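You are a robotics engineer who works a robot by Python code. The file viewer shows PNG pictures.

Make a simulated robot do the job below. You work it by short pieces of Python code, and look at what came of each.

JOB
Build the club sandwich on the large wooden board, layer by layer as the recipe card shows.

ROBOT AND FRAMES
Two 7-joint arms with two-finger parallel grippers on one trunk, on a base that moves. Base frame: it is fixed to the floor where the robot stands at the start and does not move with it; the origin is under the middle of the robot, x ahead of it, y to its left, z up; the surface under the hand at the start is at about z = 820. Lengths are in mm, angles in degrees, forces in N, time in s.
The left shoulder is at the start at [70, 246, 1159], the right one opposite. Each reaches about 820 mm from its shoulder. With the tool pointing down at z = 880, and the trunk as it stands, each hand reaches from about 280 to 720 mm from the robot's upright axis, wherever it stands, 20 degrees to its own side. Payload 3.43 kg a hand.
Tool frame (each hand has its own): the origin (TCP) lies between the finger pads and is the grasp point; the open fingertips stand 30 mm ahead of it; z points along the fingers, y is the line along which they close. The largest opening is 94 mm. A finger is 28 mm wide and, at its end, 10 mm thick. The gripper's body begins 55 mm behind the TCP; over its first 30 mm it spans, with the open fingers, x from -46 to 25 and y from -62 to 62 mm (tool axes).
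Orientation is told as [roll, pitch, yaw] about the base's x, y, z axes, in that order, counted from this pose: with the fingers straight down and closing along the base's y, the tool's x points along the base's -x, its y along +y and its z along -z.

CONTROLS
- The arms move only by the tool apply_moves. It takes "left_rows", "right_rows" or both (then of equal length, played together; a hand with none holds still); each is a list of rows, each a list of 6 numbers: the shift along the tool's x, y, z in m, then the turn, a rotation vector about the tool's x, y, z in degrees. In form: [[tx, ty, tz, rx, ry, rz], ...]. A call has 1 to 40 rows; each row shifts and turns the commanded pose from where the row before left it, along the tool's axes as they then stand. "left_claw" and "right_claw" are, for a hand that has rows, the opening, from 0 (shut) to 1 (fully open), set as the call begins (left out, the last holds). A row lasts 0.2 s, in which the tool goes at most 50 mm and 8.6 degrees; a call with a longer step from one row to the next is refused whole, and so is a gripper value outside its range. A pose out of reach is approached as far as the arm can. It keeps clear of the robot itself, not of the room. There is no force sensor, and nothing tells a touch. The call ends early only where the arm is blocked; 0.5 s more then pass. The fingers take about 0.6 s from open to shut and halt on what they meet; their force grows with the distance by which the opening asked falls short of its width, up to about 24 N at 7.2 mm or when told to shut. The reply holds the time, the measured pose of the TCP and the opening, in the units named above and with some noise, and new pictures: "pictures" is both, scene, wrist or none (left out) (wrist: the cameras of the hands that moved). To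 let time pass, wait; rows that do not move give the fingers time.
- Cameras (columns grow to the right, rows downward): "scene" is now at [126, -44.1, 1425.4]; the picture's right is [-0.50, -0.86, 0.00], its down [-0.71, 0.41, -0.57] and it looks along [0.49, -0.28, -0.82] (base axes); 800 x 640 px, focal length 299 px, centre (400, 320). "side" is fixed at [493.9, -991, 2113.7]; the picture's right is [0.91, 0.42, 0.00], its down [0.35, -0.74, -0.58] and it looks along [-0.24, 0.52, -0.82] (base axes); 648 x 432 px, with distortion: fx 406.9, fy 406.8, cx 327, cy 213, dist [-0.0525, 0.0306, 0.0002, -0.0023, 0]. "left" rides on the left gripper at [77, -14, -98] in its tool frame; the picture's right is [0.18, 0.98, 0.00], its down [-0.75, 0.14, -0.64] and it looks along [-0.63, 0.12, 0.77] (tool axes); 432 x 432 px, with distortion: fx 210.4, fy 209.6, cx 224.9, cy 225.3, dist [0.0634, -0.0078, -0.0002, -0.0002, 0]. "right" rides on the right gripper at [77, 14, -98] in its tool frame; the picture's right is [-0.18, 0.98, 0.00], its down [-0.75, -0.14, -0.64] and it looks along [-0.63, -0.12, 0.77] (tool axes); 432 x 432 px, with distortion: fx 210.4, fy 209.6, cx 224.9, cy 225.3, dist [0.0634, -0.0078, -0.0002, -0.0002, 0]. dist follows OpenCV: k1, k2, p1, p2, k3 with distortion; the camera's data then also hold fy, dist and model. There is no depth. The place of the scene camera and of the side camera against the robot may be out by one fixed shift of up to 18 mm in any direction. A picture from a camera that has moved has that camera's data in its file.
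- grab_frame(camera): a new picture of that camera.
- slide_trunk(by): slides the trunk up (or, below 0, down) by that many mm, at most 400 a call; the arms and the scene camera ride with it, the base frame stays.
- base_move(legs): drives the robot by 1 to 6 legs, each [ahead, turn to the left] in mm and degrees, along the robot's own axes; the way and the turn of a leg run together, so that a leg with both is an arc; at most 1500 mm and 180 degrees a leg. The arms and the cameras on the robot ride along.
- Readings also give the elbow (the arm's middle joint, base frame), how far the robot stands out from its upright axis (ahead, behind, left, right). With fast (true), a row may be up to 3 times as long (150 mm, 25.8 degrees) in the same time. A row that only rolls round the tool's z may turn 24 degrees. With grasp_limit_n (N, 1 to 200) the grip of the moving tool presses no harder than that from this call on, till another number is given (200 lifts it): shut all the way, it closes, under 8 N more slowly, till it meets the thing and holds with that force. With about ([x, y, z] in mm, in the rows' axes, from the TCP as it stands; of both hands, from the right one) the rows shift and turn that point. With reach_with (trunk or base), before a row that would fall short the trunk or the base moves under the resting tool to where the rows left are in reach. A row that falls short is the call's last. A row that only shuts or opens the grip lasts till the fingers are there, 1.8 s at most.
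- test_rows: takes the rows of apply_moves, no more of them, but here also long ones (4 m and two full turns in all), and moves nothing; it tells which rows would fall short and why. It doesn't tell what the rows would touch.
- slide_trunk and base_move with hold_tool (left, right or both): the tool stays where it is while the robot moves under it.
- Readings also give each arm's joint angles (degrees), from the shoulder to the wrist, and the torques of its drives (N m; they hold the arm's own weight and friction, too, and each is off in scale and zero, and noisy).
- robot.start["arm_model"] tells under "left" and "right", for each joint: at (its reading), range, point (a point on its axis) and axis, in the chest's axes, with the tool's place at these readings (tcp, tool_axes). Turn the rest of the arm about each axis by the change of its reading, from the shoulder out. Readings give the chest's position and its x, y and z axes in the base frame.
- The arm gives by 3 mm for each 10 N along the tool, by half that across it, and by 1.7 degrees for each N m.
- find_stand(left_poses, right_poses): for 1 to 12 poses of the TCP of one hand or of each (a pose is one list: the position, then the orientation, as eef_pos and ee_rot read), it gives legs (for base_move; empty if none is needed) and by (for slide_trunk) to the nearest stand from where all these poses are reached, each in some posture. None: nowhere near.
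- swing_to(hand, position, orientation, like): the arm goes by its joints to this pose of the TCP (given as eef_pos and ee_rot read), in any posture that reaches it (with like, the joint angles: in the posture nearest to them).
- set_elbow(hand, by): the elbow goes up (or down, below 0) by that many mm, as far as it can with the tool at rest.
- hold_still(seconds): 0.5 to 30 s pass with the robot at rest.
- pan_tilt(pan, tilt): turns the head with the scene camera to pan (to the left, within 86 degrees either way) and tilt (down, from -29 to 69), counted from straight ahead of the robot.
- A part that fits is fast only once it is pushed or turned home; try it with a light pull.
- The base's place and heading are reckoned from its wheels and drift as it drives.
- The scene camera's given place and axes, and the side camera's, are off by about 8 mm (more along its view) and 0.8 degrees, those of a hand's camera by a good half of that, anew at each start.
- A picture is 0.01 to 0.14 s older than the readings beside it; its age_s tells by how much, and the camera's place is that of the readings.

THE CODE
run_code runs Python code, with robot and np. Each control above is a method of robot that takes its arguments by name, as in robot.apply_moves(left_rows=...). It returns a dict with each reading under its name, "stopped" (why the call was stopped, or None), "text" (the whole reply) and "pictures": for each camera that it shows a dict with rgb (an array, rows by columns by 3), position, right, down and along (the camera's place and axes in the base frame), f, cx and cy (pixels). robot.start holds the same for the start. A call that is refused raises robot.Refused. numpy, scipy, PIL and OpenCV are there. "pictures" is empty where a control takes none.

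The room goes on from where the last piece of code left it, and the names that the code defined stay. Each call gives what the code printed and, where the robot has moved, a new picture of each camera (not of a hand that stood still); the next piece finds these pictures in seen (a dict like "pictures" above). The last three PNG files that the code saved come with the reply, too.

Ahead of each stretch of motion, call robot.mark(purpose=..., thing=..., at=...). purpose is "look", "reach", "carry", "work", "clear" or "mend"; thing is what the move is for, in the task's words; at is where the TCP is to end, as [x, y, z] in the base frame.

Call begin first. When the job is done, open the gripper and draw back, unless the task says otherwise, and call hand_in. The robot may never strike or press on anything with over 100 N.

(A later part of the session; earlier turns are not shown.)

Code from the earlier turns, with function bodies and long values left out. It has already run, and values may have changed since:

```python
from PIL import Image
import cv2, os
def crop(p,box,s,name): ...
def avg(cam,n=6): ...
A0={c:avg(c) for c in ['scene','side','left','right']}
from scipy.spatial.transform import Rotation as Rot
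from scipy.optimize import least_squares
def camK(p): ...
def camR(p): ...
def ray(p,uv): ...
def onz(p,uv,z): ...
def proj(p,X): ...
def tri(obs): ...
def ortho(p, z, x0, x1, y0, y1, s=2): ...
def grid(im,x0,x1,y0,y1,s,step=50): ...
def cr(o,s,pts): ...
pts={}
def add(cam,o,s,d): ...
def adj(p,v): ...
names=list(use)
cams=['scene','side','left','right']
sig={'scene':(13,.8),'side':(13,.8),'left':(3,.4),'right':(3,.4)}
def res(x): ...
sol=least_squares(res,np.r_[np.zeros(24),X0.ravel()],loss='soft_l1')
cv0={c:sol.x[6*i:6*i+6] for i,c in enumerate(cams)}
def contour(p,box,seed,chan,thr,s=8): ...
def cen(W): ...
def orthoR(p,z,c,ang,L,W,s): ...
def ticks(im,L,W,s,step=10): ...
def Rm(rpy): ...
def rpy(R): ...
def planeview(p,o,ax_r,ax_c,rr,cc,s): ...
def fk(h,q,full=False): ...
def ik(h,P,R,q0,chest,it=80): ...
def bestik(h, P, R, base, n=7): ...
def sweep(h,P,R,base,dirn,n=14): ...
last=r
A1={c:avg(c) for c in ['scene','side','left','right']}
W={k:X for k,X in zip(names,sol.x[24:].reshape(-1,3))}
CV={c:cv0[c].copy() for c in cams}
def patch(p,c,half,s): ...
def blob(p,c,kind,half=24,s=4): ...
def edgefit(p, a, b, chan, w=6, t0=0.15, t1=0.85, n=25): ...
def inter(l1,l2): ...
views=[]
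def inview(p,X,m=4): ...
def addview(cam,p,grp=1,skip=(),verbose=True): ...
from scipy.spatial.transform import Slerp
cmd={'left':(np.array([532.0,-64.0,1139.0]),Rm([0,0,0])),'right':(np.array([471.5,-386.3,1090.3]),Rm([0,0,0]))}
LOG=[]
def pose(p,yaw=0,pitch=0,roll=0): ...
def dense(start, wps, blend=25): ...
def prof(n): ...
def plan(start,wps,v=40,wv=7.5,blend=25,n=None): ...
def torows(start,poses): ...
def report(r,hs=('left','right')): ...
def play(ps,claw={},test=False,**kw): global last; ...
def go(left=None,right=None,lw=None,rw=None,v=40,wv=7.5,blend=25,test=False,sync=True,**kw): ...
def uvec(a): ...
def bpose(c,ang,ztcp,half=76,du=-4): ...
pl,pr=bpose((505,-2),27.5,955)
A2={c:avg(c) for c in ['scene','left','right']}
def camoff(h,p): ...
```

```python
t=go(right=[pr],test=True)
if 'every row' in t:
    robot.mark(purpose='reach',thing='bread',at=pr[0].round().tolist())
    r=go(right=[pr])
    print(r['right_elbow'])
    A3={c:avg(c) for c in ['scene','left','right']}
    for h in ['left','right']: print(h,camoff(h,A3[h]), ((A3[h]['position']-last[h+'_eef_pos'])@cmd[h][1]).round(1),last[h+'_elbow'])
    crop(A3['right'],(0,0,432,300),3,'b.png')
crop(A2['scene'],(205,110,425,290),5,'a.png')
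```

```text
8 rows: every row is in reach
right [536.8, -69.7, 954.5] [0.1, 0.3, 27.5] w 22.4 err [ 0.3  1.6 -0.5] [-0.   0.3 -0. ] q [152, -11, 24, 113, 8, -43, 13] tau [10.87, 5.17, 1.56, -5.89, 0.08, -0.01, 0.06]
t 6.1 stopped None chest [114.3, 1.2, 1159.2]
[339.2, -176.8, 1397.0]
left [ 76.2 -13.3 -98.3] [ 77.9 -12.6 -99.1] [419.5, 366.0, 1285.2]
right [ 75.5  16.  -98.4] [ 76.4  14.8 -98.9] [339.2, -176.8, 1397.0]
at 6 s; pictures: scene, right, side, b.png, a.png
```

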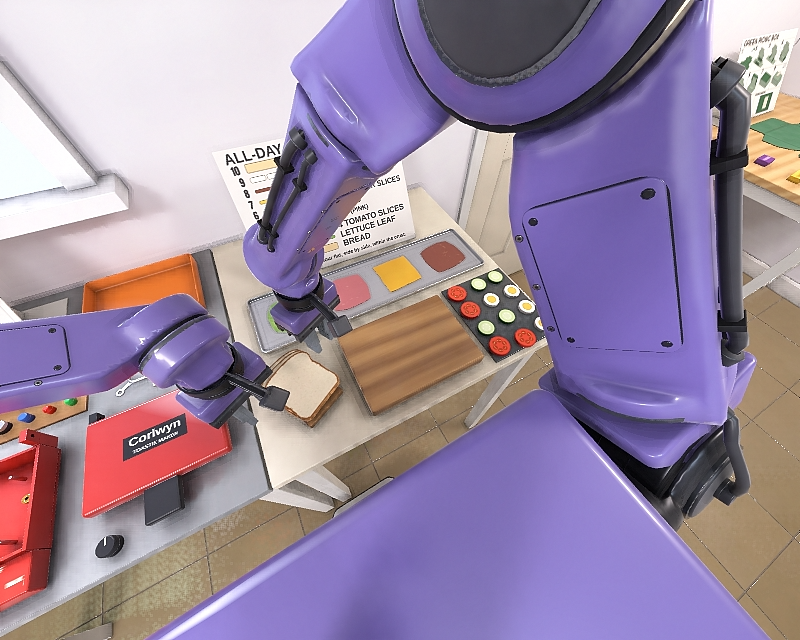

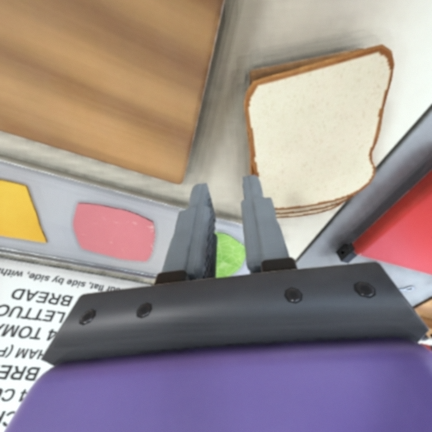

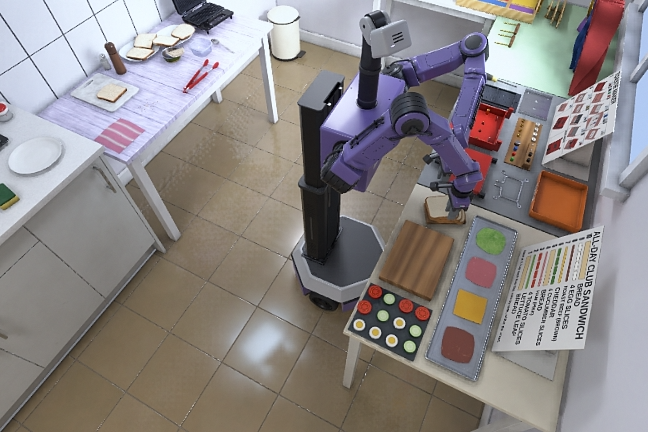

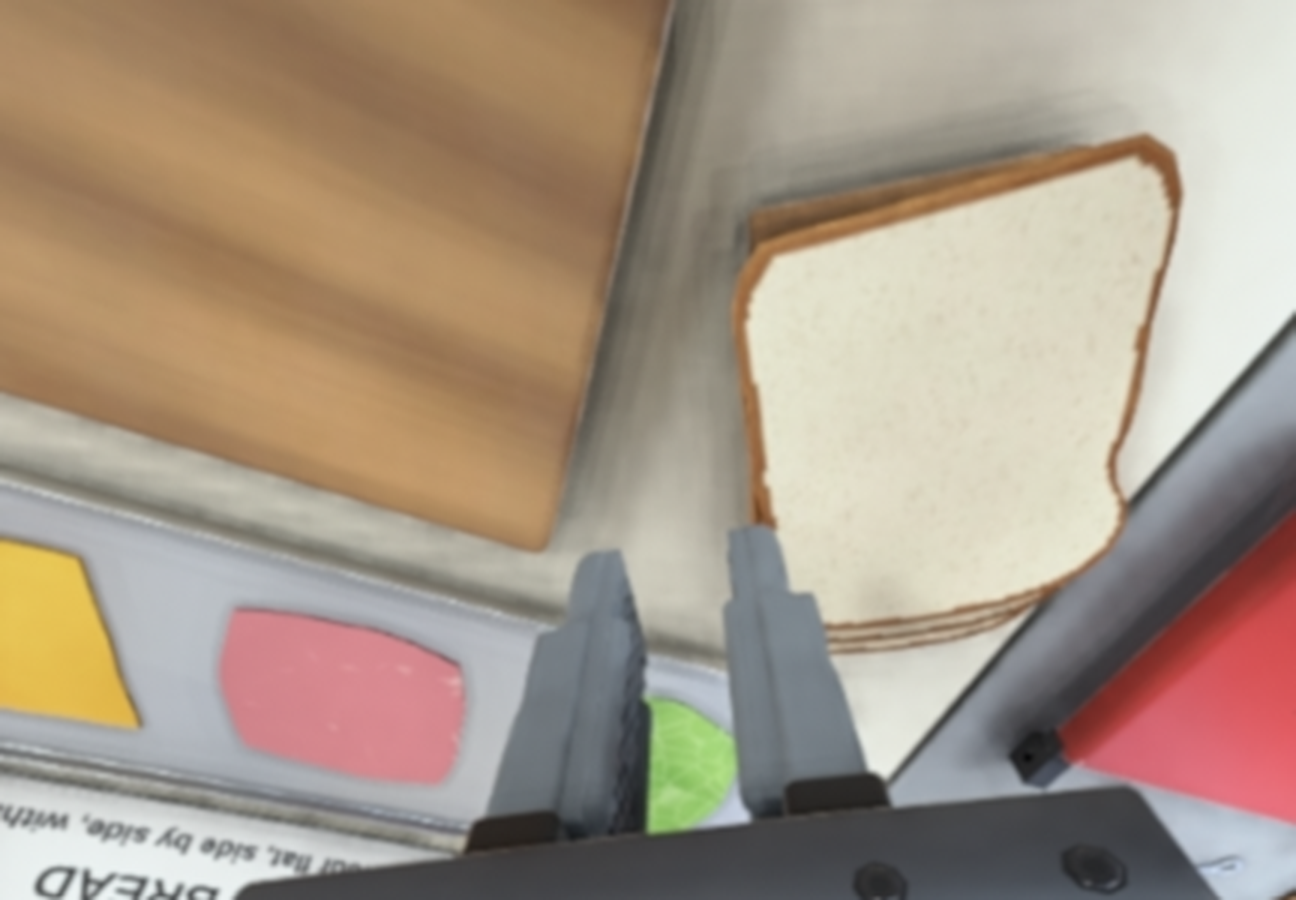

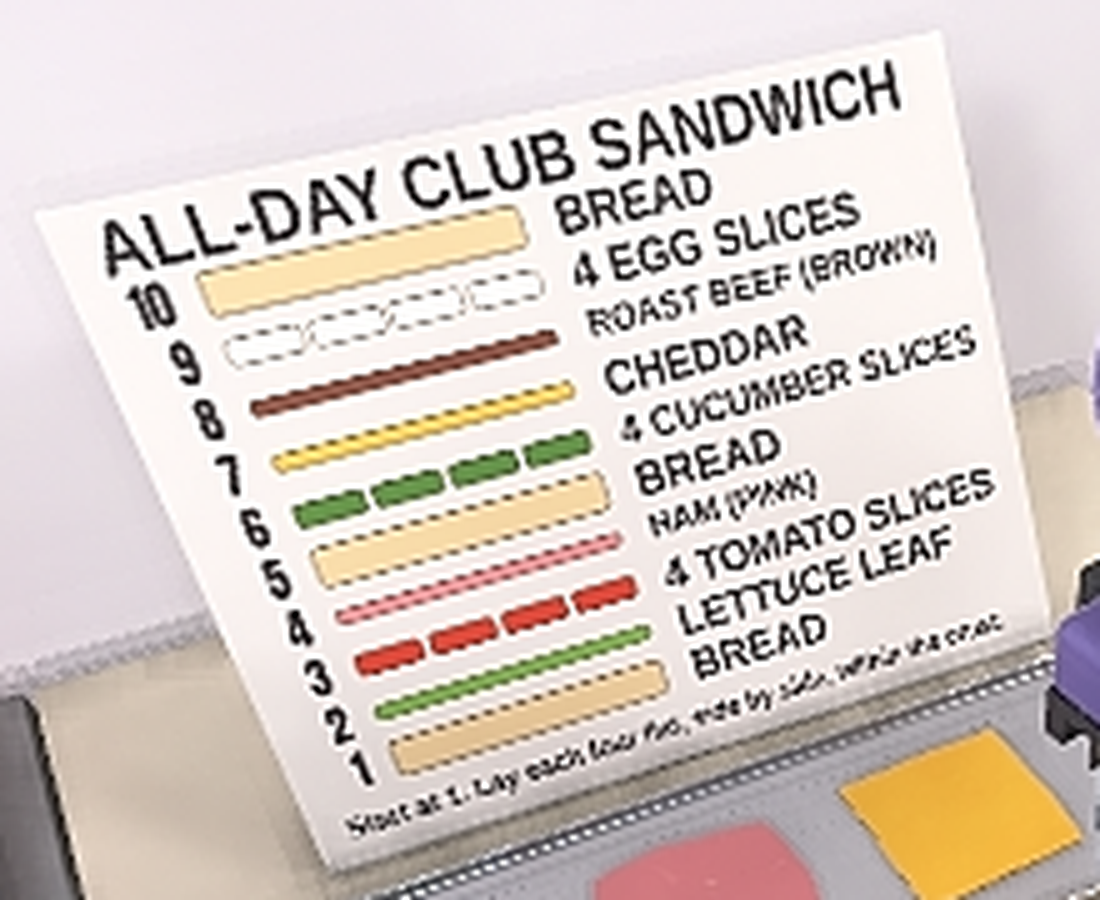

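```python
def zoom(p,box,s):
    im=np.array(Image.fromarray(p['rgb']).crop(box).resize(((box[2]-box[0])*s,(box[3]-box[1])*s),Image.BICUBIC))
    for x in range((box[0]//10+1)*10,box[2],10):
        cv2.putText(im,str(x),(int((x+.5-box[0])*s)-12,10),0,0.35,(255,0,0),1)
        for y in range((box[1]//10+1)*10,box[3],10): cv2.circle(im,(int((x+.5-box[0])*s),int((y+.5-box[1])*s)),1,(255,0,0),-1)
    for y in range((box[1]//10+1)*10,box[3],10): cv2.putText(im,str(y),(0,int((y+.5-box[1])*s)+4),0,0.35,(255,0,0),1)
    return im
Image.fromarray(np.hstack([zoom(A1['left'],(100,155,175,215),8),zoom(A0['left'],(275,175,350,235),8)])).save('a.png')
Image.fromarray(np.hstack([zoom(A1['right'],(100,180,175,240),8),zoom(A1['right'],(285,155,360,215),8)])).save('b.png')
Image.fromarray(np.hstack([zoom(A2['left'],(180,165,290,225),8),zoom(A2['right'],(170,165,280,225),8)])).save('c.png')
```

```text
at 6 s; pictures: a.png, b.png, c.png
```

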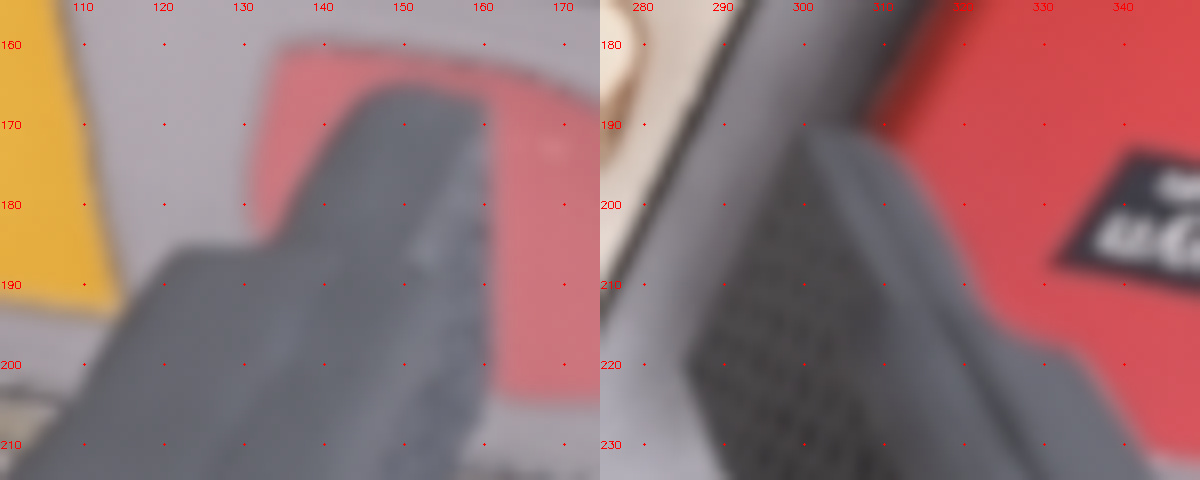

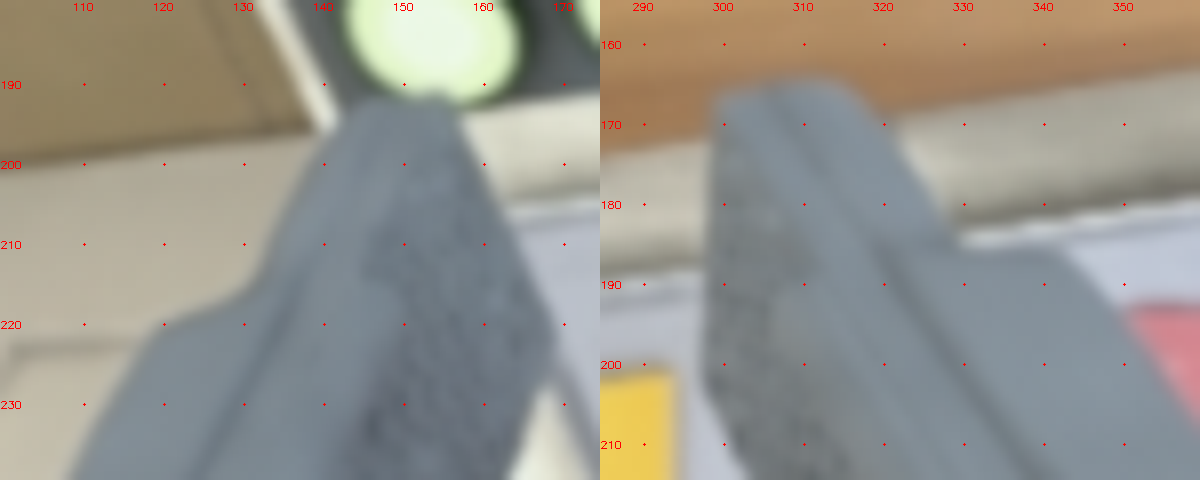

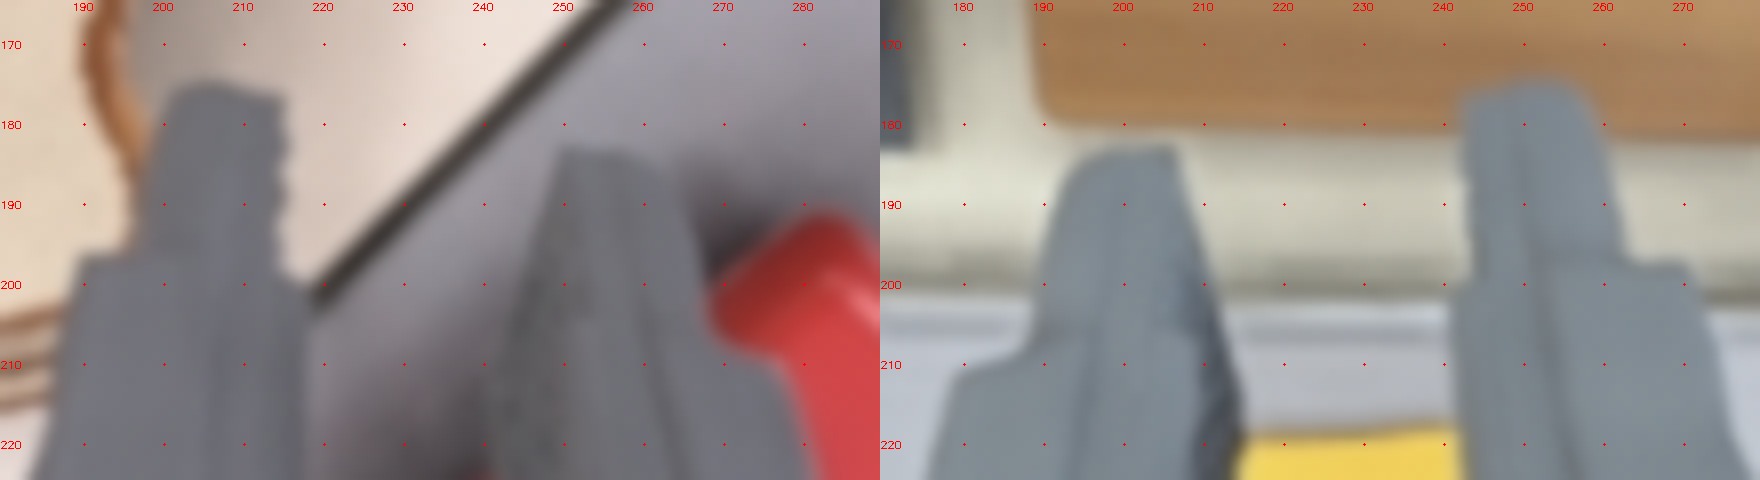

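```python
FO={'left':[('n',-1,94.1,(160.3,166.5)),('f',-1,94.1,(161,201)),('s',-1,94.1,(121,185.5)),('n',1,94.1,(299,190)),('f',1,94.1,(285,220.5)),('s',1,94.1,(334.5,218.5)),
 ('n',-1,22.3,(215.3,176)),('s',-1,22.3,(189.5,196.3)),('n',1,22.3,(249.3,182.7)),('s',1,22.3,(277,209.7))],
'right':[('n',-1,94,(156,191)),('f',-1,94,(169,222)),('s',-1,94,(119.5,220)),('n',1,94,(298.8,166)),('f',1,94,(297.3,202.5)),('s',1,94,(342,185.5)),
 ('n',-1,22.4,(206.5,182.5)),('s',-1,22.4,(179,211)),('n',1,22.4,(242.3,175.7)),('s',1,22.4,(270.8,197.2))]}
MOUNT={}
for h in ['left','right']:
    Rs=[camR(A0[h])@Rm([0,0,0]),camR(A1[h])@Rm([0,0,0]),camR(A2[h])@Rm([0,0,27.5 if h=='left' else 10])]
    Rmean=Rot.from_matrix(Rs).mean().as_matrix(); print(h,Rmean.round(4))
    m={k:v for k,v in A0[h].items() if k!='rgb'}; m['position']=np.array([77,-14 if h=='left' else 14,-98.]); m['right'],m['down'],m['along']=Rmean
    MOUNT[h]=m
def atpose(h,p,ps):
    q=dict(p); q['position']=ps[0]+ps[1]@MOUNT[h]['position']; q['right'],q['down'],q['along']=camR(MOUNT[h])@ps[1].T; return q
def mixpose(h,p,ps,wt=0.3):
    q=atpose(h,p,ps); q['position']=(1-wt)*q['position']+wt*np.array(p['position']); return q
VP=[('scene',A0['scene'],0),('side',A0['side'],0),
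('left',atpose('left',A0['left'],pose([419.0,-64.1,1139.2])),0),('right',atpose('right',A0['right'],pose([358.6,-386,1090.2])),0),
('scene',A1['scene'],1),('left',atpose('left',A1['left'],pose([532.2,-64,1138.9])),1),('right',atpose('right',A1['right'],pose([471.5,-386.3,1090.0])),1),
('left',mixpose('left',A2['left'],pl),1),('right',mixpose('right',A2['right'],pose([530,-320,985],10)),1),('right',mixpose('right',A3['right'],pr),1)]
views=[]
for c,p,g in VP: addview(c,p,g,verbose=False)
# bread outline, in each view's pixels
def breadct(q,c,z,ang=27.5,s=3):
    im=orthoR(q,z,c,ang,75,70,s).astype(np.float32)
    f=cv2.GaussianBlur(im[...,2],(0,0),0.8); n0,n1=f.shape[0]//2,f.shape[1]//2
    ins=np.median(f[n0-60:n0+60,n1-60:n1+60])
    out=[]; u,v=uvec(ang)
    for th in np.radians(np.arange(0,360,4)):
        rs=np.arange(35,74,0.2); 
        pr_=cv2.remap(im,(n1-rs*np.sin(th)*s).astype(np.float32)[None],(n0-rs*np.cos(th)*s).astype(np.float32)[None],cv2.INTER_LINEAR)[0]
        b=pr_[:,2]; k=np.where(b<ins*0.80)[0]
        if len(k)==0 or k[0]<10: continue
        k=k[0]; seg=slice(k,k+14); km=k+b[seg].argmin()
        if pr_[km,0]-pr_[km,2]<35: continue
        thr=(np.median(b[max(0,k-25):k-8])+b[km])/2; kk=km
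        while kk>0 and b[kk]<thr: kk-=1
        rr=rs[kk]+0.1
        out.append(np.array([c[0],c[1],z])+rr*(np.cos(th)*u+np.sin(th)*v))
    return proj(q,np.array(out))
for i in (0,2,4,5,7,9):
    v=views[i]; v['br']=breadct(adj(v['p'],CV[v['cam']]),(505,-2),868); print(i,len(v['br']))
for i,c in enumerate(['scene','side','left','right']):
    for k in ['bFL','bFR','bNR','bNL','sNL','sNR','chFL','chFR','chNR','chNL']:
        if c in pts[k] and k not in views[i]['ob'] and not (k=='bNR' and c=='right'): views[i]['ob'][k]=np.array(pts[k][c])
def man(i,o,s,d):
    for k,uv in d.items(): views[i]['ob'][k]=np.array(cr(o,s,[uv])[0])
man(4,(240,200),4,dict(bFL=(387,547),bFR=(790,377),chFL=(530,270),chFR=(654,222),chNR=(726,311),chNL=(607,368),sNL=(1024,651),sFL=(803,368)))
man(5,(0,0),4,dict(bFL=(793,551),sFL=(104,402)))
man(6,(50,0),3.5,dict(bFL=(1272,545),bFR=(693,626),sNL=(570,60),sNR=(68,153),sFL=(646,643),chFL=(856,826),chFR=(709,843),chNR=(690,732),chNL=(855,703)))
man(8,(0,0),3,dict(bFL=(1214,553),bFR=(569,543),sFL=(522,551)))
man(9,(0,0),3,dict(bFL=(548,554),chFL=(140,729),chNL=(80,557)))
W['sFL']=np.array([594.,-392,819])
def BA(views,verbose=True):
    ks=sorted({k for v in views for k in v['ob']}); nV=len(views)
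    NB=60
    x0=np.r_[np.concatenate([CV[c] for c in cams]),np.zeros(3),[13,30,0,13,14,0],np.zeros(6*nV),np.concatenate([W[k] for k in ks]),868,np.full(NB,55.)]
    iv=33; ip=iv+6*nV; ib=ip+3*len(ks)
    def vcam(x,j):
        v=views[j]; ci=cams.index(v['cam']); q=adj(v['p'],x[6*ci:6*ci+6]+x[iv+6*j:iv+6*j+6])
        if v['grp']==0:
            Rz=Rot.from_euler('z',x[26],degrees=True).as_matrix(); q['position']=Rz@q['position']+[x[24],x[25],0]
            q['right'],q['down'],q['along']=camR(q)@Rz.T
        return q
    def res(x,show=False):
        D=dict(zip(ks,x[ip:ib].reshape(-1,3))); r=[]
        for j,v in enumerate(views):
            q=vcam(x,j)
            if v['ob']:
                kk=list(v['ob']); e=proj(q,np.array([D[k] for k in kk]))-np.array([v['ob'][k] for k in kk])
                sg=np.array([0.25 if (k[0] in 'ce' and k[1]!='h') else 0.7 for k in kk])
                r+=list((e/sg[:,None]).ravel())
                if show: print(j,v['cam'],x[iv+6*j:iv+6*j+6].round(2),'rms',np.sqrt((e**2).mean()).round(2),end=' ')
            if 'br' in v:
                X=onz(q,v['br'],x[ib])[:,:2]-(505,-2); th=np.degrees(np.arctan2(X[:,1],X[:,0]))%360
                e=np.linalg.norm(X,axis=1)-np.interp(th,np.arange(NB)*360/NB,x[ib+1:],period=360)
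                r+=list(e/(1.2 if v['p']['position'][2]<1100 else 2.5))
                if show: print('bread',np.median(abs(e)).round(2),end='')
            if show: print()
            r+=list(x[iv+6*j:iv+6*j+3]/0.6)+list(x[iv+6*j+3:iv+6*j+6]/0.08)
        a,zt,dl,xs,ys,zs=x[27:33]
        for h in FO:
            ci=cams.index(h); q=adj(MOUNT[h],x[6*ci:6*ci+6])
            X=np.array([{'n':(a,s*(w/2+dl),zt),'f':(-a,s*(w/2+dl),zt),'s':(xs,s*(w/2+ys),zs)}[t] for t,s,w,_ in FO[h]])
            e=proj(q,X)-np.array([o[3] for o in FO[h]]); r+=list(e.ravel()/0.6)
            if show: print(h,'fingers',e.round(1).tolist())
        r+=[(a-13.5)/1,(zt-30)/.7,dl/.5,(xs-14)/2]
        for i,c in enumerate(cams): r+=list(x[6*i:6*i+3]/sig[c][0])+list(x[6*i+3:6*i+6]/sig[c][1])
        r+=[x[24]/3,x[25]/2,x[26]/.3]
        for g in (['bFL','bFR','bNR','bNL'],['c1','c2','c3','c4'],['e1','e2','e3','e4'],['chFL','chFR','chNR','chNL'],['sNL','sNR','sFL']):
            z=np.array([D[k][2] for k in g]); r+=list((z-z.mean())/0.2)
        r+=list((x[ib+1:]-55)/100)
        return np.array(r)
    s=least_squares(res,x0,loss='soft_l1',max_nfev=40)
    x=s.x; cov=np.linalg.pinv(s.jac.T@s.jac); sd=np.sqrt(np.diag(cov))
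    res(x,True)
    for i,c in enumerate(cams): CV[c]=x[6*i:6*i+6].copy(); print(c,CV[c].round(2))
    print('grp0',x[24:27].round(2),'finger',x[27:33].round(2))
    for i,k in enumerate(ks): W[k]=x[ip+3*i:ip+3*i+3].copy(); print(k,W[k].round(1),sd[ip+3*i+2].round(1),end='; ')
    print('\nbread z',x[ib].round(1),sd[ib].round(1))
    return [vcam(x,j) for j in range(nV)],x[ib]
VC,zb=BA(views)
```

```text
left [[ 0.186   0.9826  0.0015]
 [-0.752   0.1433 -0.6433]
 [-0.6323  0.1185  0.7656]]
right [[-1.843e-01  9.829e-01 -8.000e-04]
 [-7.532e-01 -1.418e-01 -6.423e-01]
 [-6.314e-01 -1.178e-01  7.665e-01]]
0 90
2 90
4 90
5 90
7 85
9 79
0 scene [-0.07  0.01 -0.26  0.    0.    0.  ] rms 0.34 bread 0.34
1 side [-0.    0.01  0.01 -0.   -0.    0.  ] rms 0.32 
2 left [-0.13  0.16 -0.07 -0.02 -0.01  0.  ] rms 0.4 bread 0.3
3 right [ 0.05  0.05 -0.11 -0.01  0.02 -0.01] rms 0.2 
4 scene [ 0.08  0.01  0.28 -0.    0.   -0.01] rms 0.25 bread 0.2
5 left [-0.24  0.12 -0.32  0.   -0.02 -0.  ] rms 0.34 bread 0.45
6 right [ 0.12 -0.21 -0.22  0.01 -0.01  0.01] rms 0.22 
bread 0.11
8 right [ 0.02  0.17  0.26 -0.02  0.02 -0.04] rms 0.33 
9 right [ 0.36 -0.19  0.18  0.03 -0.01  0.03] rms 0.27 bread 0.17
left fingers [[0.2, -0.0], [-0.0, 0.4], [0.1, -0.4], [0.3, 0.3], [-0.2, -0.3], [-0.1, 0.2], [0.1, 0.2], [-0.1, -0.1], [0.3, -0.6], [-0.1, 0.2]]
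right fingers [[-0.8, -0.2], [0.5, -0.5], [0.1, 0.1], [0.0, 0.3], [-0.0, -0.2], [0.3, -0.0], [-0.2, -0.1], [0.1, 0.2], [-0.4, 0.6], [-0.2, -0.2]]
scene [ 9.48 17.76 11.06 -0.19  0.97 -0.68]
side [-2.32  5.83  5.33 -0.35 -0.12  0.32]
left [-3.56 -1.03 -3.68  0.09  0.15  0.1 ]
right [-1.05 -1.8   0.79  0.16 -0.2  -0.08]
grp0 [-0.57  0.87 -0.02] finger [13.7  29.92  0.72 13.71 14.48  0.74]
bFL [ 583.3 -107.2  845.1] 1.7; bFR [ 573.  -366.8  845.2] 1.7; bNL [ 394.1 -101.3  845.1] 1.7; bNR [ 386.8 -357.5  845.1] 1.7; c1 [ 446.4 -418.1  831.8] 1.6; c2 [ 447.7 -481.8  831.8] 1.6; c3 [ 559.9 -486.2  831.8] 1.6; c4 [ 559.1 -541.   831.8] 1.6; chFL [ 749.1 -278.8  823.6] 1.7; chFR [ 749.2 -374.8  823.6] 1.7; chNL [ 651.3 -280.3  823.6] 1.7; chNR [ 654.8 -376.1  823.6] 1.7; e1 [ 389.3 -541.8  831.8] 1.7; e2 [ 445.3 -544.   831.7] 1.7; e3 [ 501.3 -546.2  831.7] 1.7; e4 [ 504.8 -482.5  831.7] 1.7; sFL [ 591.2 -393.   821.1] 2.0; sNL [ 367.5 -384.5  821.1] 2.0; sNR [ 360.  -568.3  821.1] 2.0; 
bread z 872.5 1.4
at 6 s; pictures: none, as the robot has not moved
```

```python
ims=[ticks(orthoR(VC[j],872.3,(501,-3),27.5,90,70,4.2),90,70,4.2) for j in (7,9,5)]
Image.fromarray(np.hstack(ims)).save('a.png')
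for j in (7,9):
    X=onz(VC[j],views[j]['br'],872.3)[:,:2]-(501,-3); u,v=uvec(27.5); U=X@u[:2];V=X@v[:2]
    m=(U<-50)&(abs(V)<32); pf=np.polyfit(V[m],U[m],1); print('near edge',pf,np.degrees(pf[0]),U.max())
    for sgn in (1,-1):
        m=(V*sgn>38)&(U>-42)&(U<12); o=np.argsort(U[m]); print(sgn,np.c_[U[m][o],V[m][o]].round(1).tolist())
```

```text
near edge [-2.07301222e-02 -5.36744227e+01] -1.187748508014951 56.82850657336838
1 [[-41.7, 42.7], [-36.2, 42.7], [-30.6, 41.7], [-26.3, 41.9], [-22.2, 41.8], [-18.0, 40.7], [-14.8, 41.5], [-11.4, 41.8], [-8.2, 41.9], [-5.0, 42.2], [-1.8, 42.2], [1.4, 42.2], [4.6, 42.4], [7.8, 41.8], [10.9, 41.1]]
-1 [[-38.1, -51.8], [-32.9, -51.9], [-28.3, -52.0], [-23.5, -51.1], [-19.5, -51.1], [-15.7, -51.2], [-12.1, -51.2], [-8.6, -51.2], [-5.2, -51.3], [-1.8, -52.1], [1.5, -51.7], [4.9, -51.1], [8.3, -51.2], [11.7, -50.7]]
near edge [-2.05200599e-02 -5.36503066e+01] -1.1757128280906846 56.90734218279541
1 [[-39.6, 41.3], [-34.5, 41.7], [-29.5, 41.3], [-25.2, 41.4], [-21.2, 41.5], [-17.2, 41.0], [-14.0, 41.9], [-10.7, 42.3], [-7.4, 42.6], [-4.1, 42.6], [-0.8, 42.7], [2.4, 42.8], [5.7, 42.8], [8.8, 42.0]]
-1 [[-37.9, -52.8], [-32.5, -52.6], [-27.6, -52.3], [-22.6, -51.1], [-18.6, -51.0], [-14.9, -51.2], [-11.3, -51.0], [-7.8, -50.9], [-4.4, -51.0], [-1.2, -51.9], [2.2, -51.1], [5.5, -50.7], [8.8, -50.6]]
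at 6 s; pictures: a.png
```

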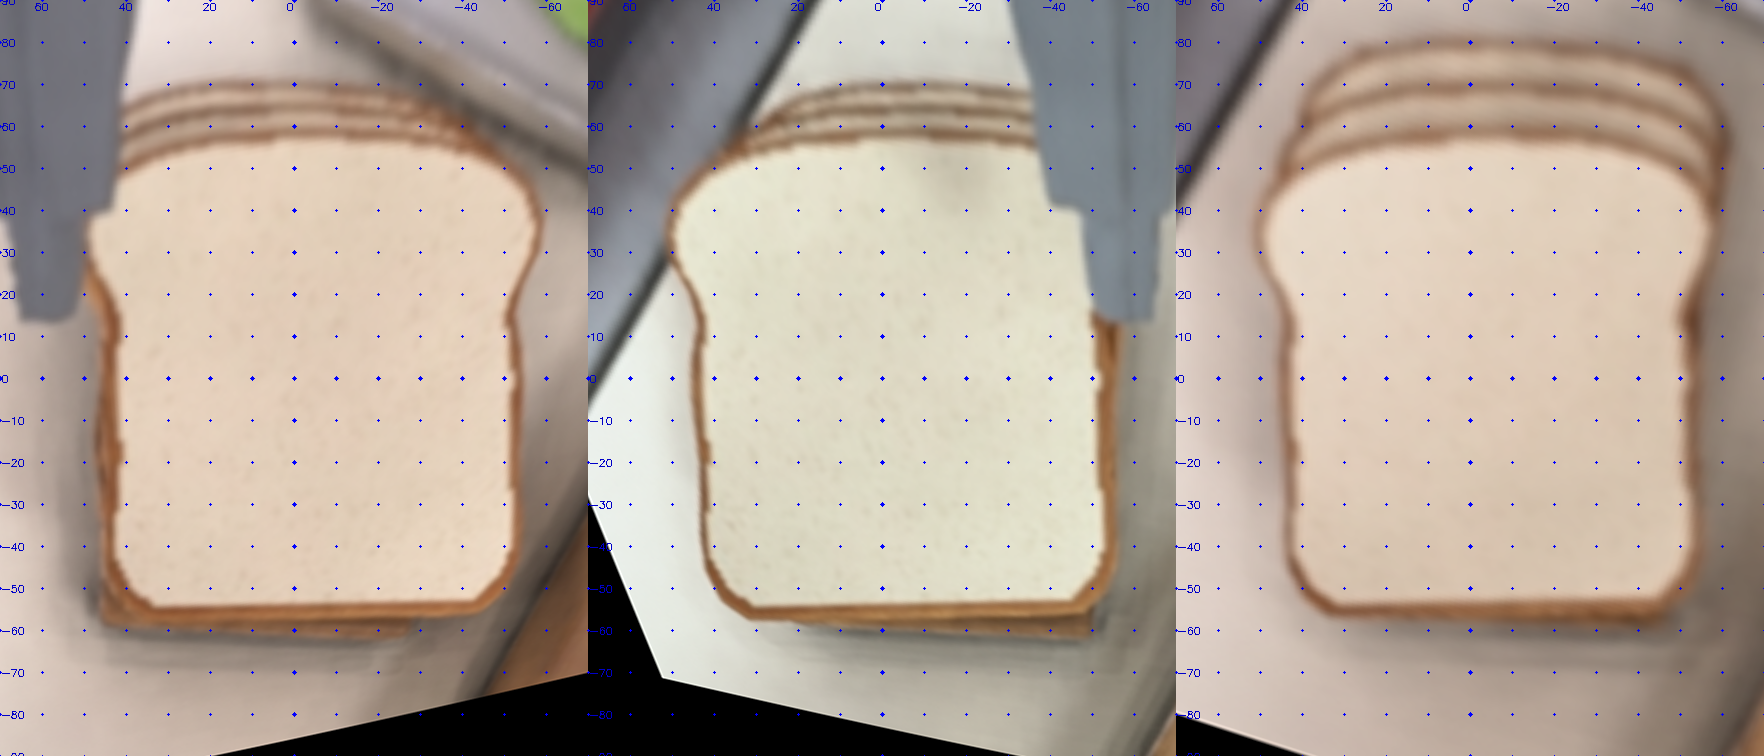

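```python
BC=np.array([504.7,-6.4]); BA_=28.2
gl,gr=bpose(BC,BA_,892.5,76,-5)
ml,mr=bpose(BC,BA_,915,76,-5)
t=go(left=[ml,gl],right=[mr,gr],v=25,test=True)
if 'every row' in t:
    robot.mark(purpose='reach',thing='bread',at=gr[0].round().tolist())
    go(left=[ml,gl],right=[mr,gr],v=25)
def hcam(h,p=None,ps=None,n=3):
    p=p or avg(h,n); return adj(atpose(h,p,ps or cmd[h]),CV[h])
def both(box=(90,90,350,290),s=3.3,name='a.png'):
    global L_,R_
    L_=hcam('left');R_=hcam('right')
    ims=[np.array(Image.fromarray(q['rgb']).crop(box).resize((int((box[2]-box[0])*s),int((box[3]-box[1])*s)),Image.LANCZOS)) for q in (R_,L_)]
    Image.fromarray(np.hstack(ims)).save(name)
both()
ims=[ticks(orthoR(q,872.3,BC,BA_,80,80,4.2),80,80,4.2) for q in (L_,R_)]
Image.fromarray(np.hstack(ims)).save('b.png')
```

```text
4 rows: every row is in reach
left [466.3, 58.7, 892.4] [-0.1, -0.1, 28.0] w 22.3 err [ 1.9  0.5 -0.1] [-0.  -0.1 -0.2] q [114, 25, 56, 124, 77, 69, -80] tau [10.06, 0.82, 8.47, -1.11, -0.07, -0.04, 0.09]
right [537.2, -75.7, 892.9] [0.2, 0.2, 27.9] w 22.4 err [1.  0.  0.4] [ 0.1  0.3 -0.3] q [142, -14, 21, 112, 4, -33, 9] tau [12.35, 4.95, 1.29, -4.23, 0.03, 0.11, 0.07]
t 7.4 stopped None chest [114.1, 0.9, 1159.2]
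at 7 s; pictures: scene, right, left, side, a.png, b.png
```

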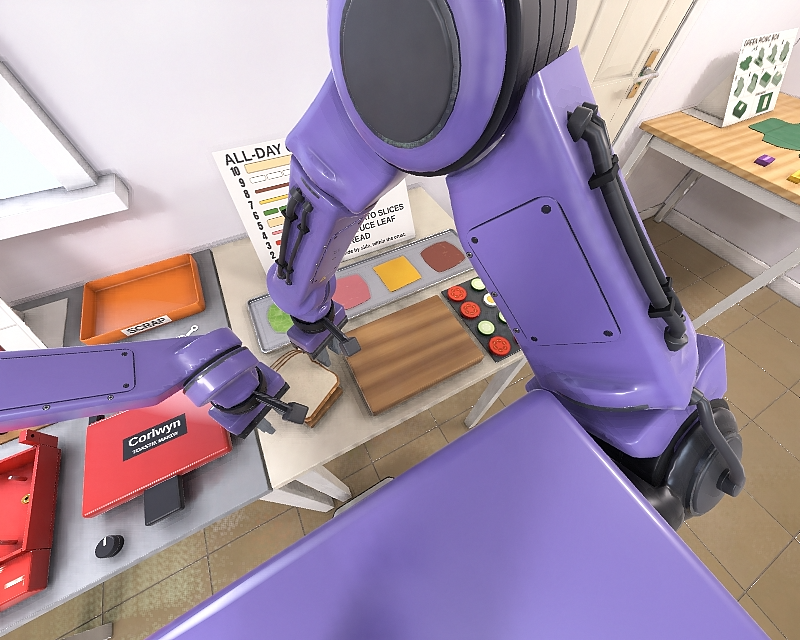

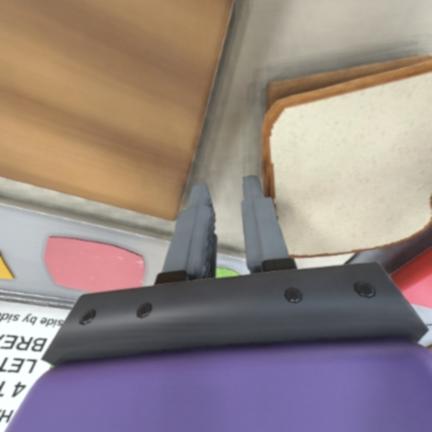

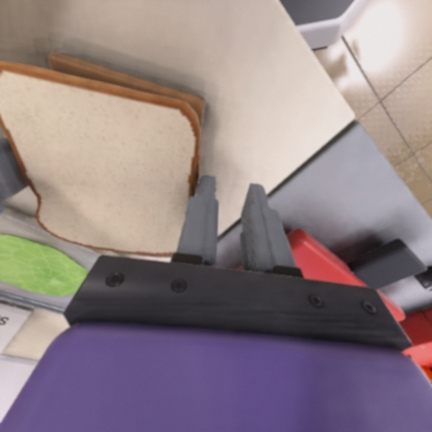

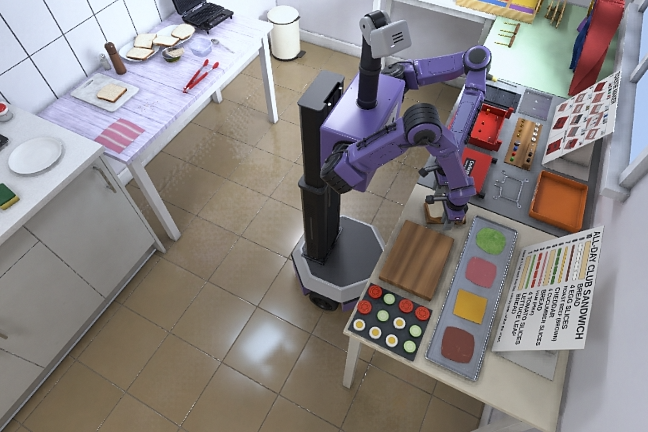

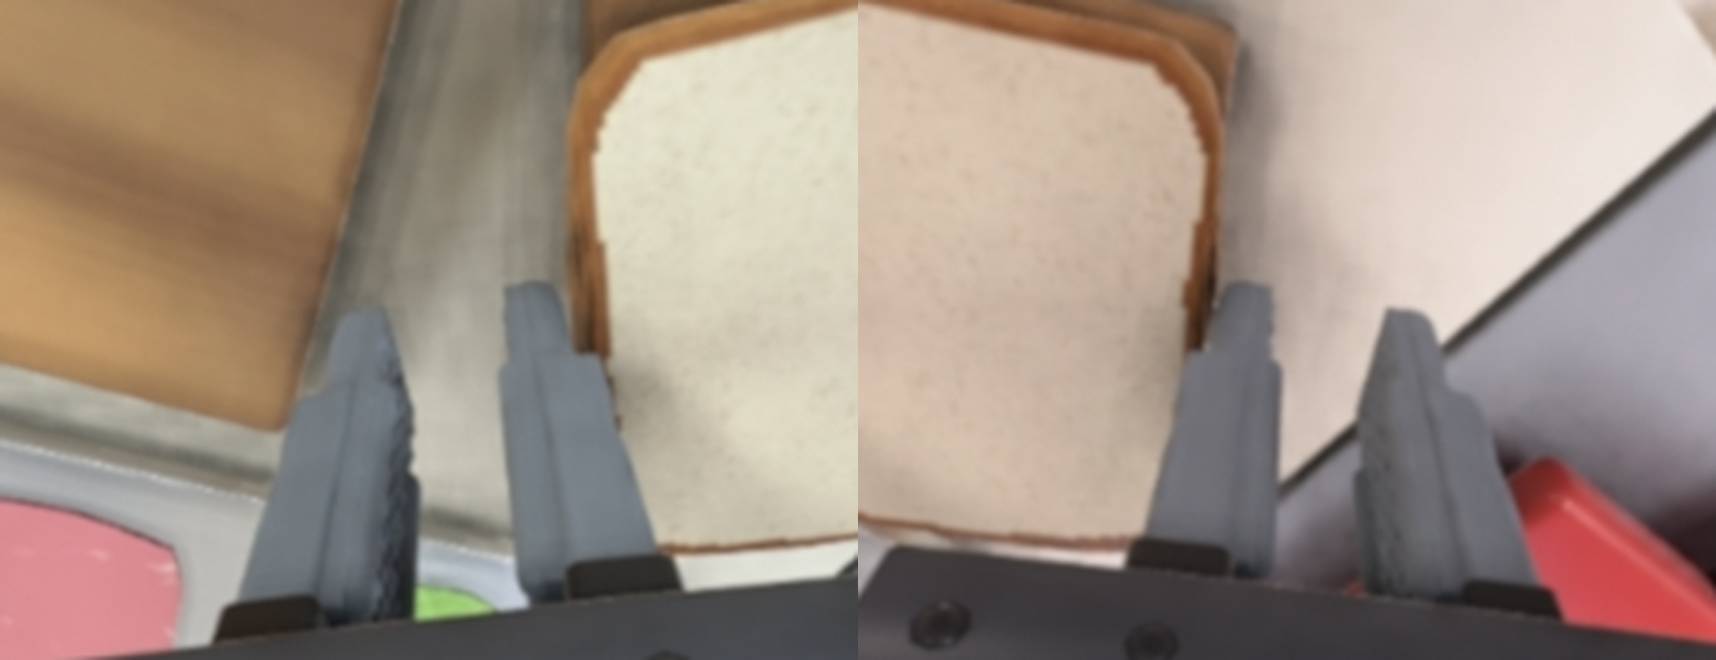

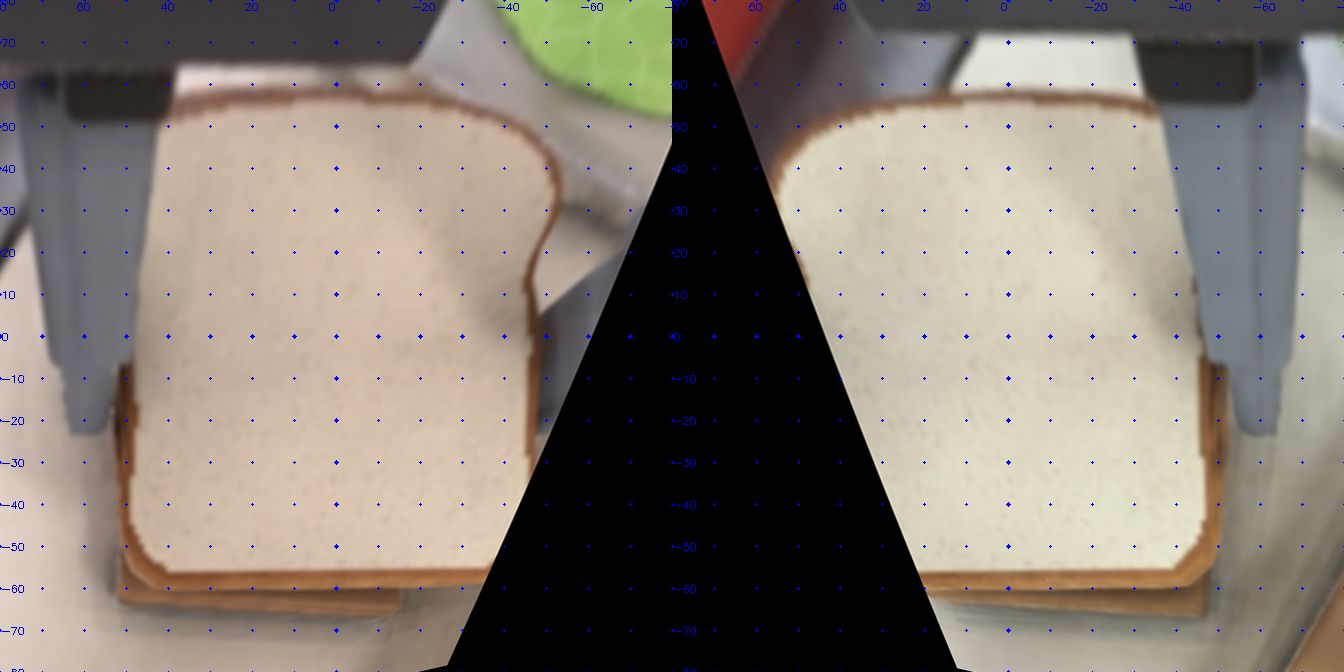

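```python
def hold(n=3,lw=None,rw=None,**kw):
    ps={}
    if lw is not None: ps['left']=[cmd['left']]*n
    if rw is not None: ps['right']=[cmd['right']]*n
    return play(ps,{'left':lw,'right':rw},**kw)
robot.mark(purpose='reach',thing='bread',at=gr[0].round().tolist())
r=hold(1,lw=38,rw=39,grasp_limit_n=8)
both()
ims=[ticks(orthoR(q,872.3,BC,BA_,80,80,4.2),80,80,4.2) for q in (L_,R_)]
Image.fromarray(np.hstack(ims)).save('b.png')
```

```text
left [466.2, 59.0, 892.4] [-0.1, -0.1, 28.0] w 38.1 err [ 1.8  0.8 -0.1] [-0.  -0.1 -0.2] q [114, 25, 56, 124, 77, 69, -80] tau [10.04, 0.76, 8.52, -1.83, -0.11, -0.13, 0.02]
right [537.3, -75.8, 892.9] [0.1, 0.1, 27.9] w 39.4 err [ 1.1 -0.1  0.4] [ 0.   0.1 -0.3] q [142, -14, 21, 112, 4, -33, 9] tau [11.8, 4.27, 1.65, -4.7, 0.15, 0.06, 0.08]
t 7.9 stopped None chest [114.1, 1.1, 1159.2]
at 8 s; pictures: scene, right, left, side, a.png, b.png
```

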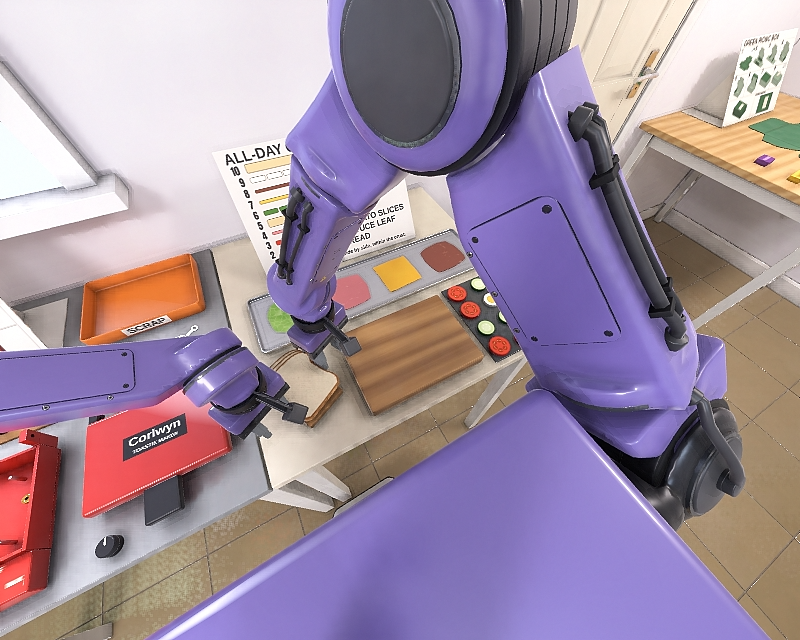

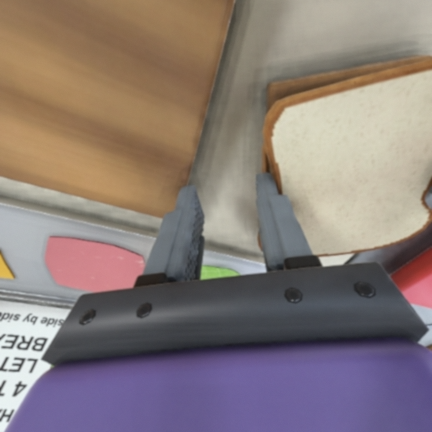

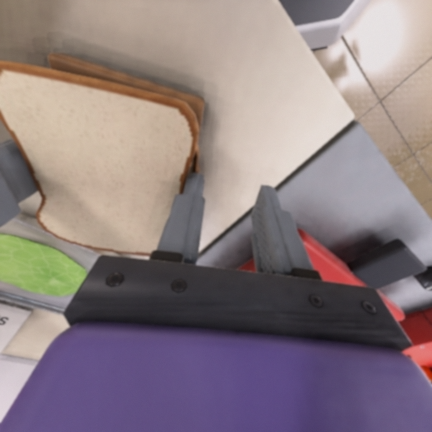

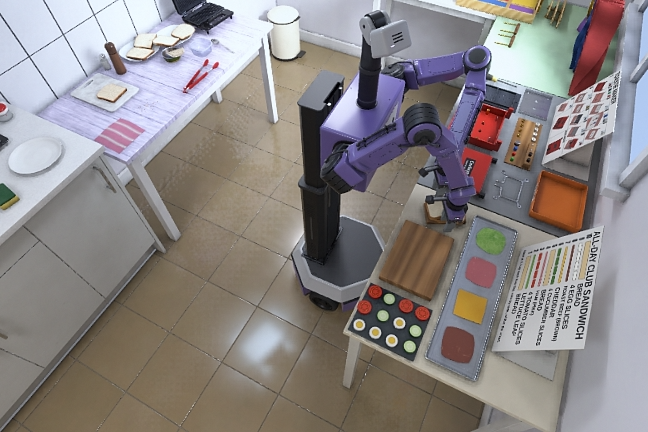

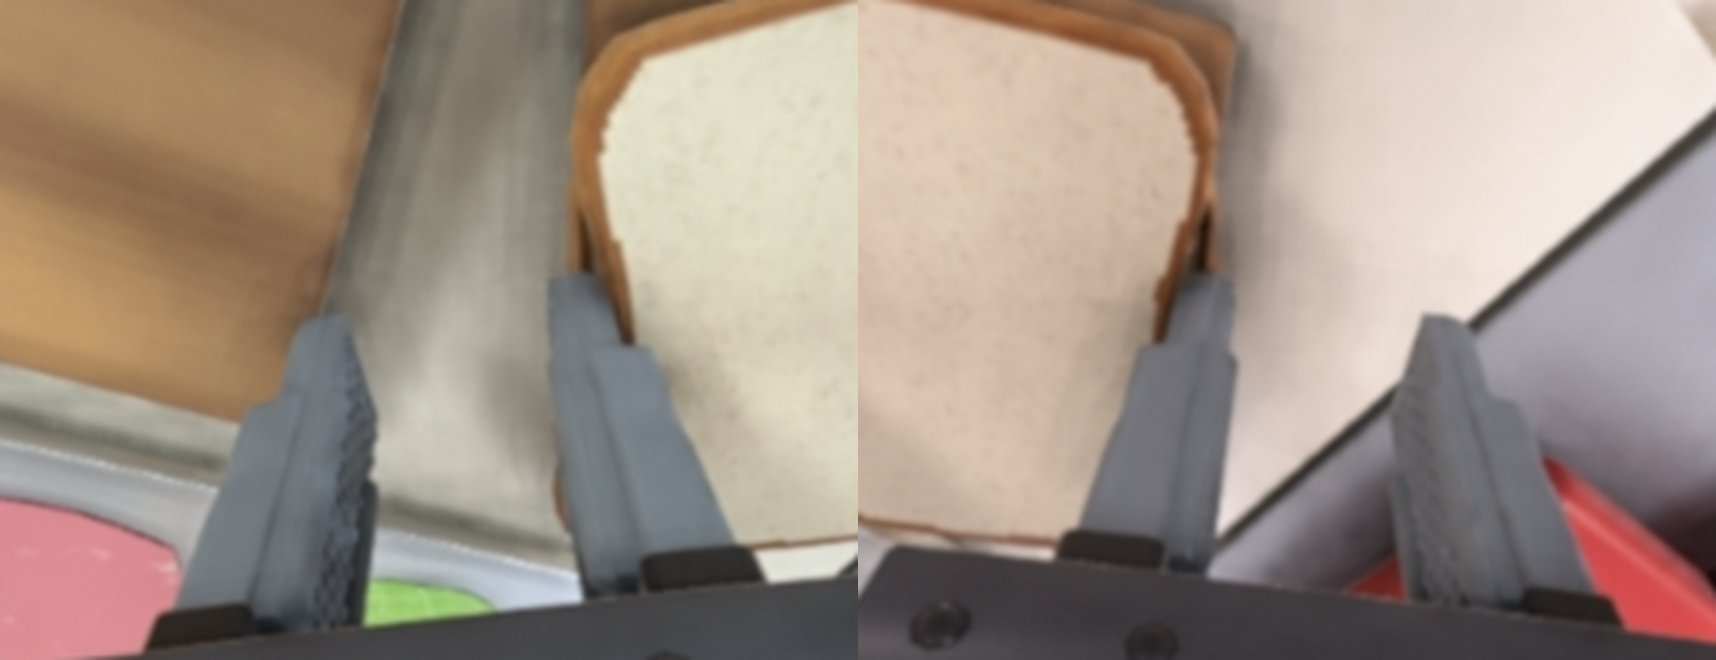

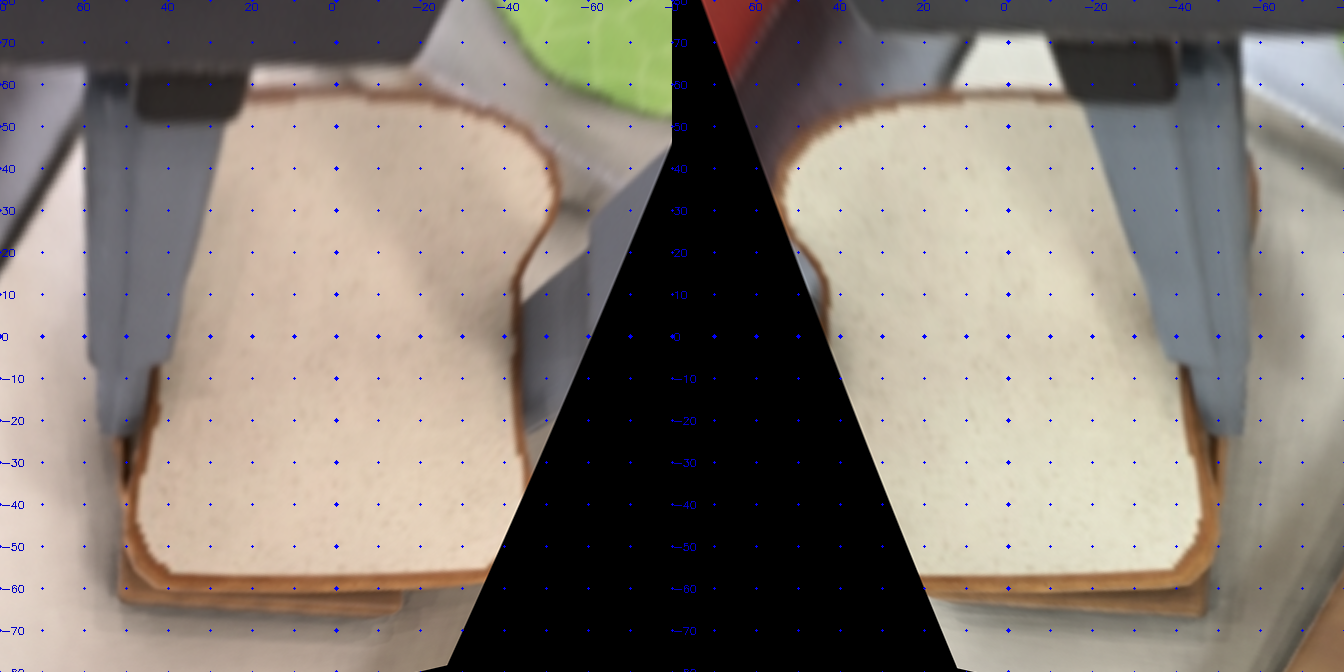

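```python
ul,ur=bpose(BC,BA_,925,76,-5)
robot.mark(purpose='carry',thing='bread',at=ur[0].round().tolist())
go(left=[ul],right=[ur],v=14)
both((40,20,400,290),2.4)
ims=[ticks(orthoR(q,872.3+32.5,BC,BA_,80,80,4.2),80,80,4.2) for q in (L_,R_)]
Image.fromarray(np.hstack(ims)).save('b.png')
crop(avg('side',3),(400,160,500,250),9,'c.png')
```

```text
left [466.2, 58.6, 923.5] [-0.1, -0.1, 28.0] w 38.5 err [ 1.8  0.4 -1.5] [-0.  -0.1 -0.2] q [117, 27, 58, 126, 80, 72, -83] tau [9.82, 0.68, 8.65, -2.6, 0.09, 0.1, 0.02]
right [535.9, -74.9, 924.5] [0.1, 0.1, 28.0] w 39.7 err [-0.3  0.8 -0.5] [ 0.   0.1 -0.2] q [148, -12, 23, 113, 6, -38, 11] tau [11.67, 4.85, 1.6, -5.07, 0.16, -0.04, 0.12]
t 9.1 stopped None chest [114.1, 1.0, 1159.2]
at 9 s; pictures: scene, right, left, side, a.png, b.png, c.png
```

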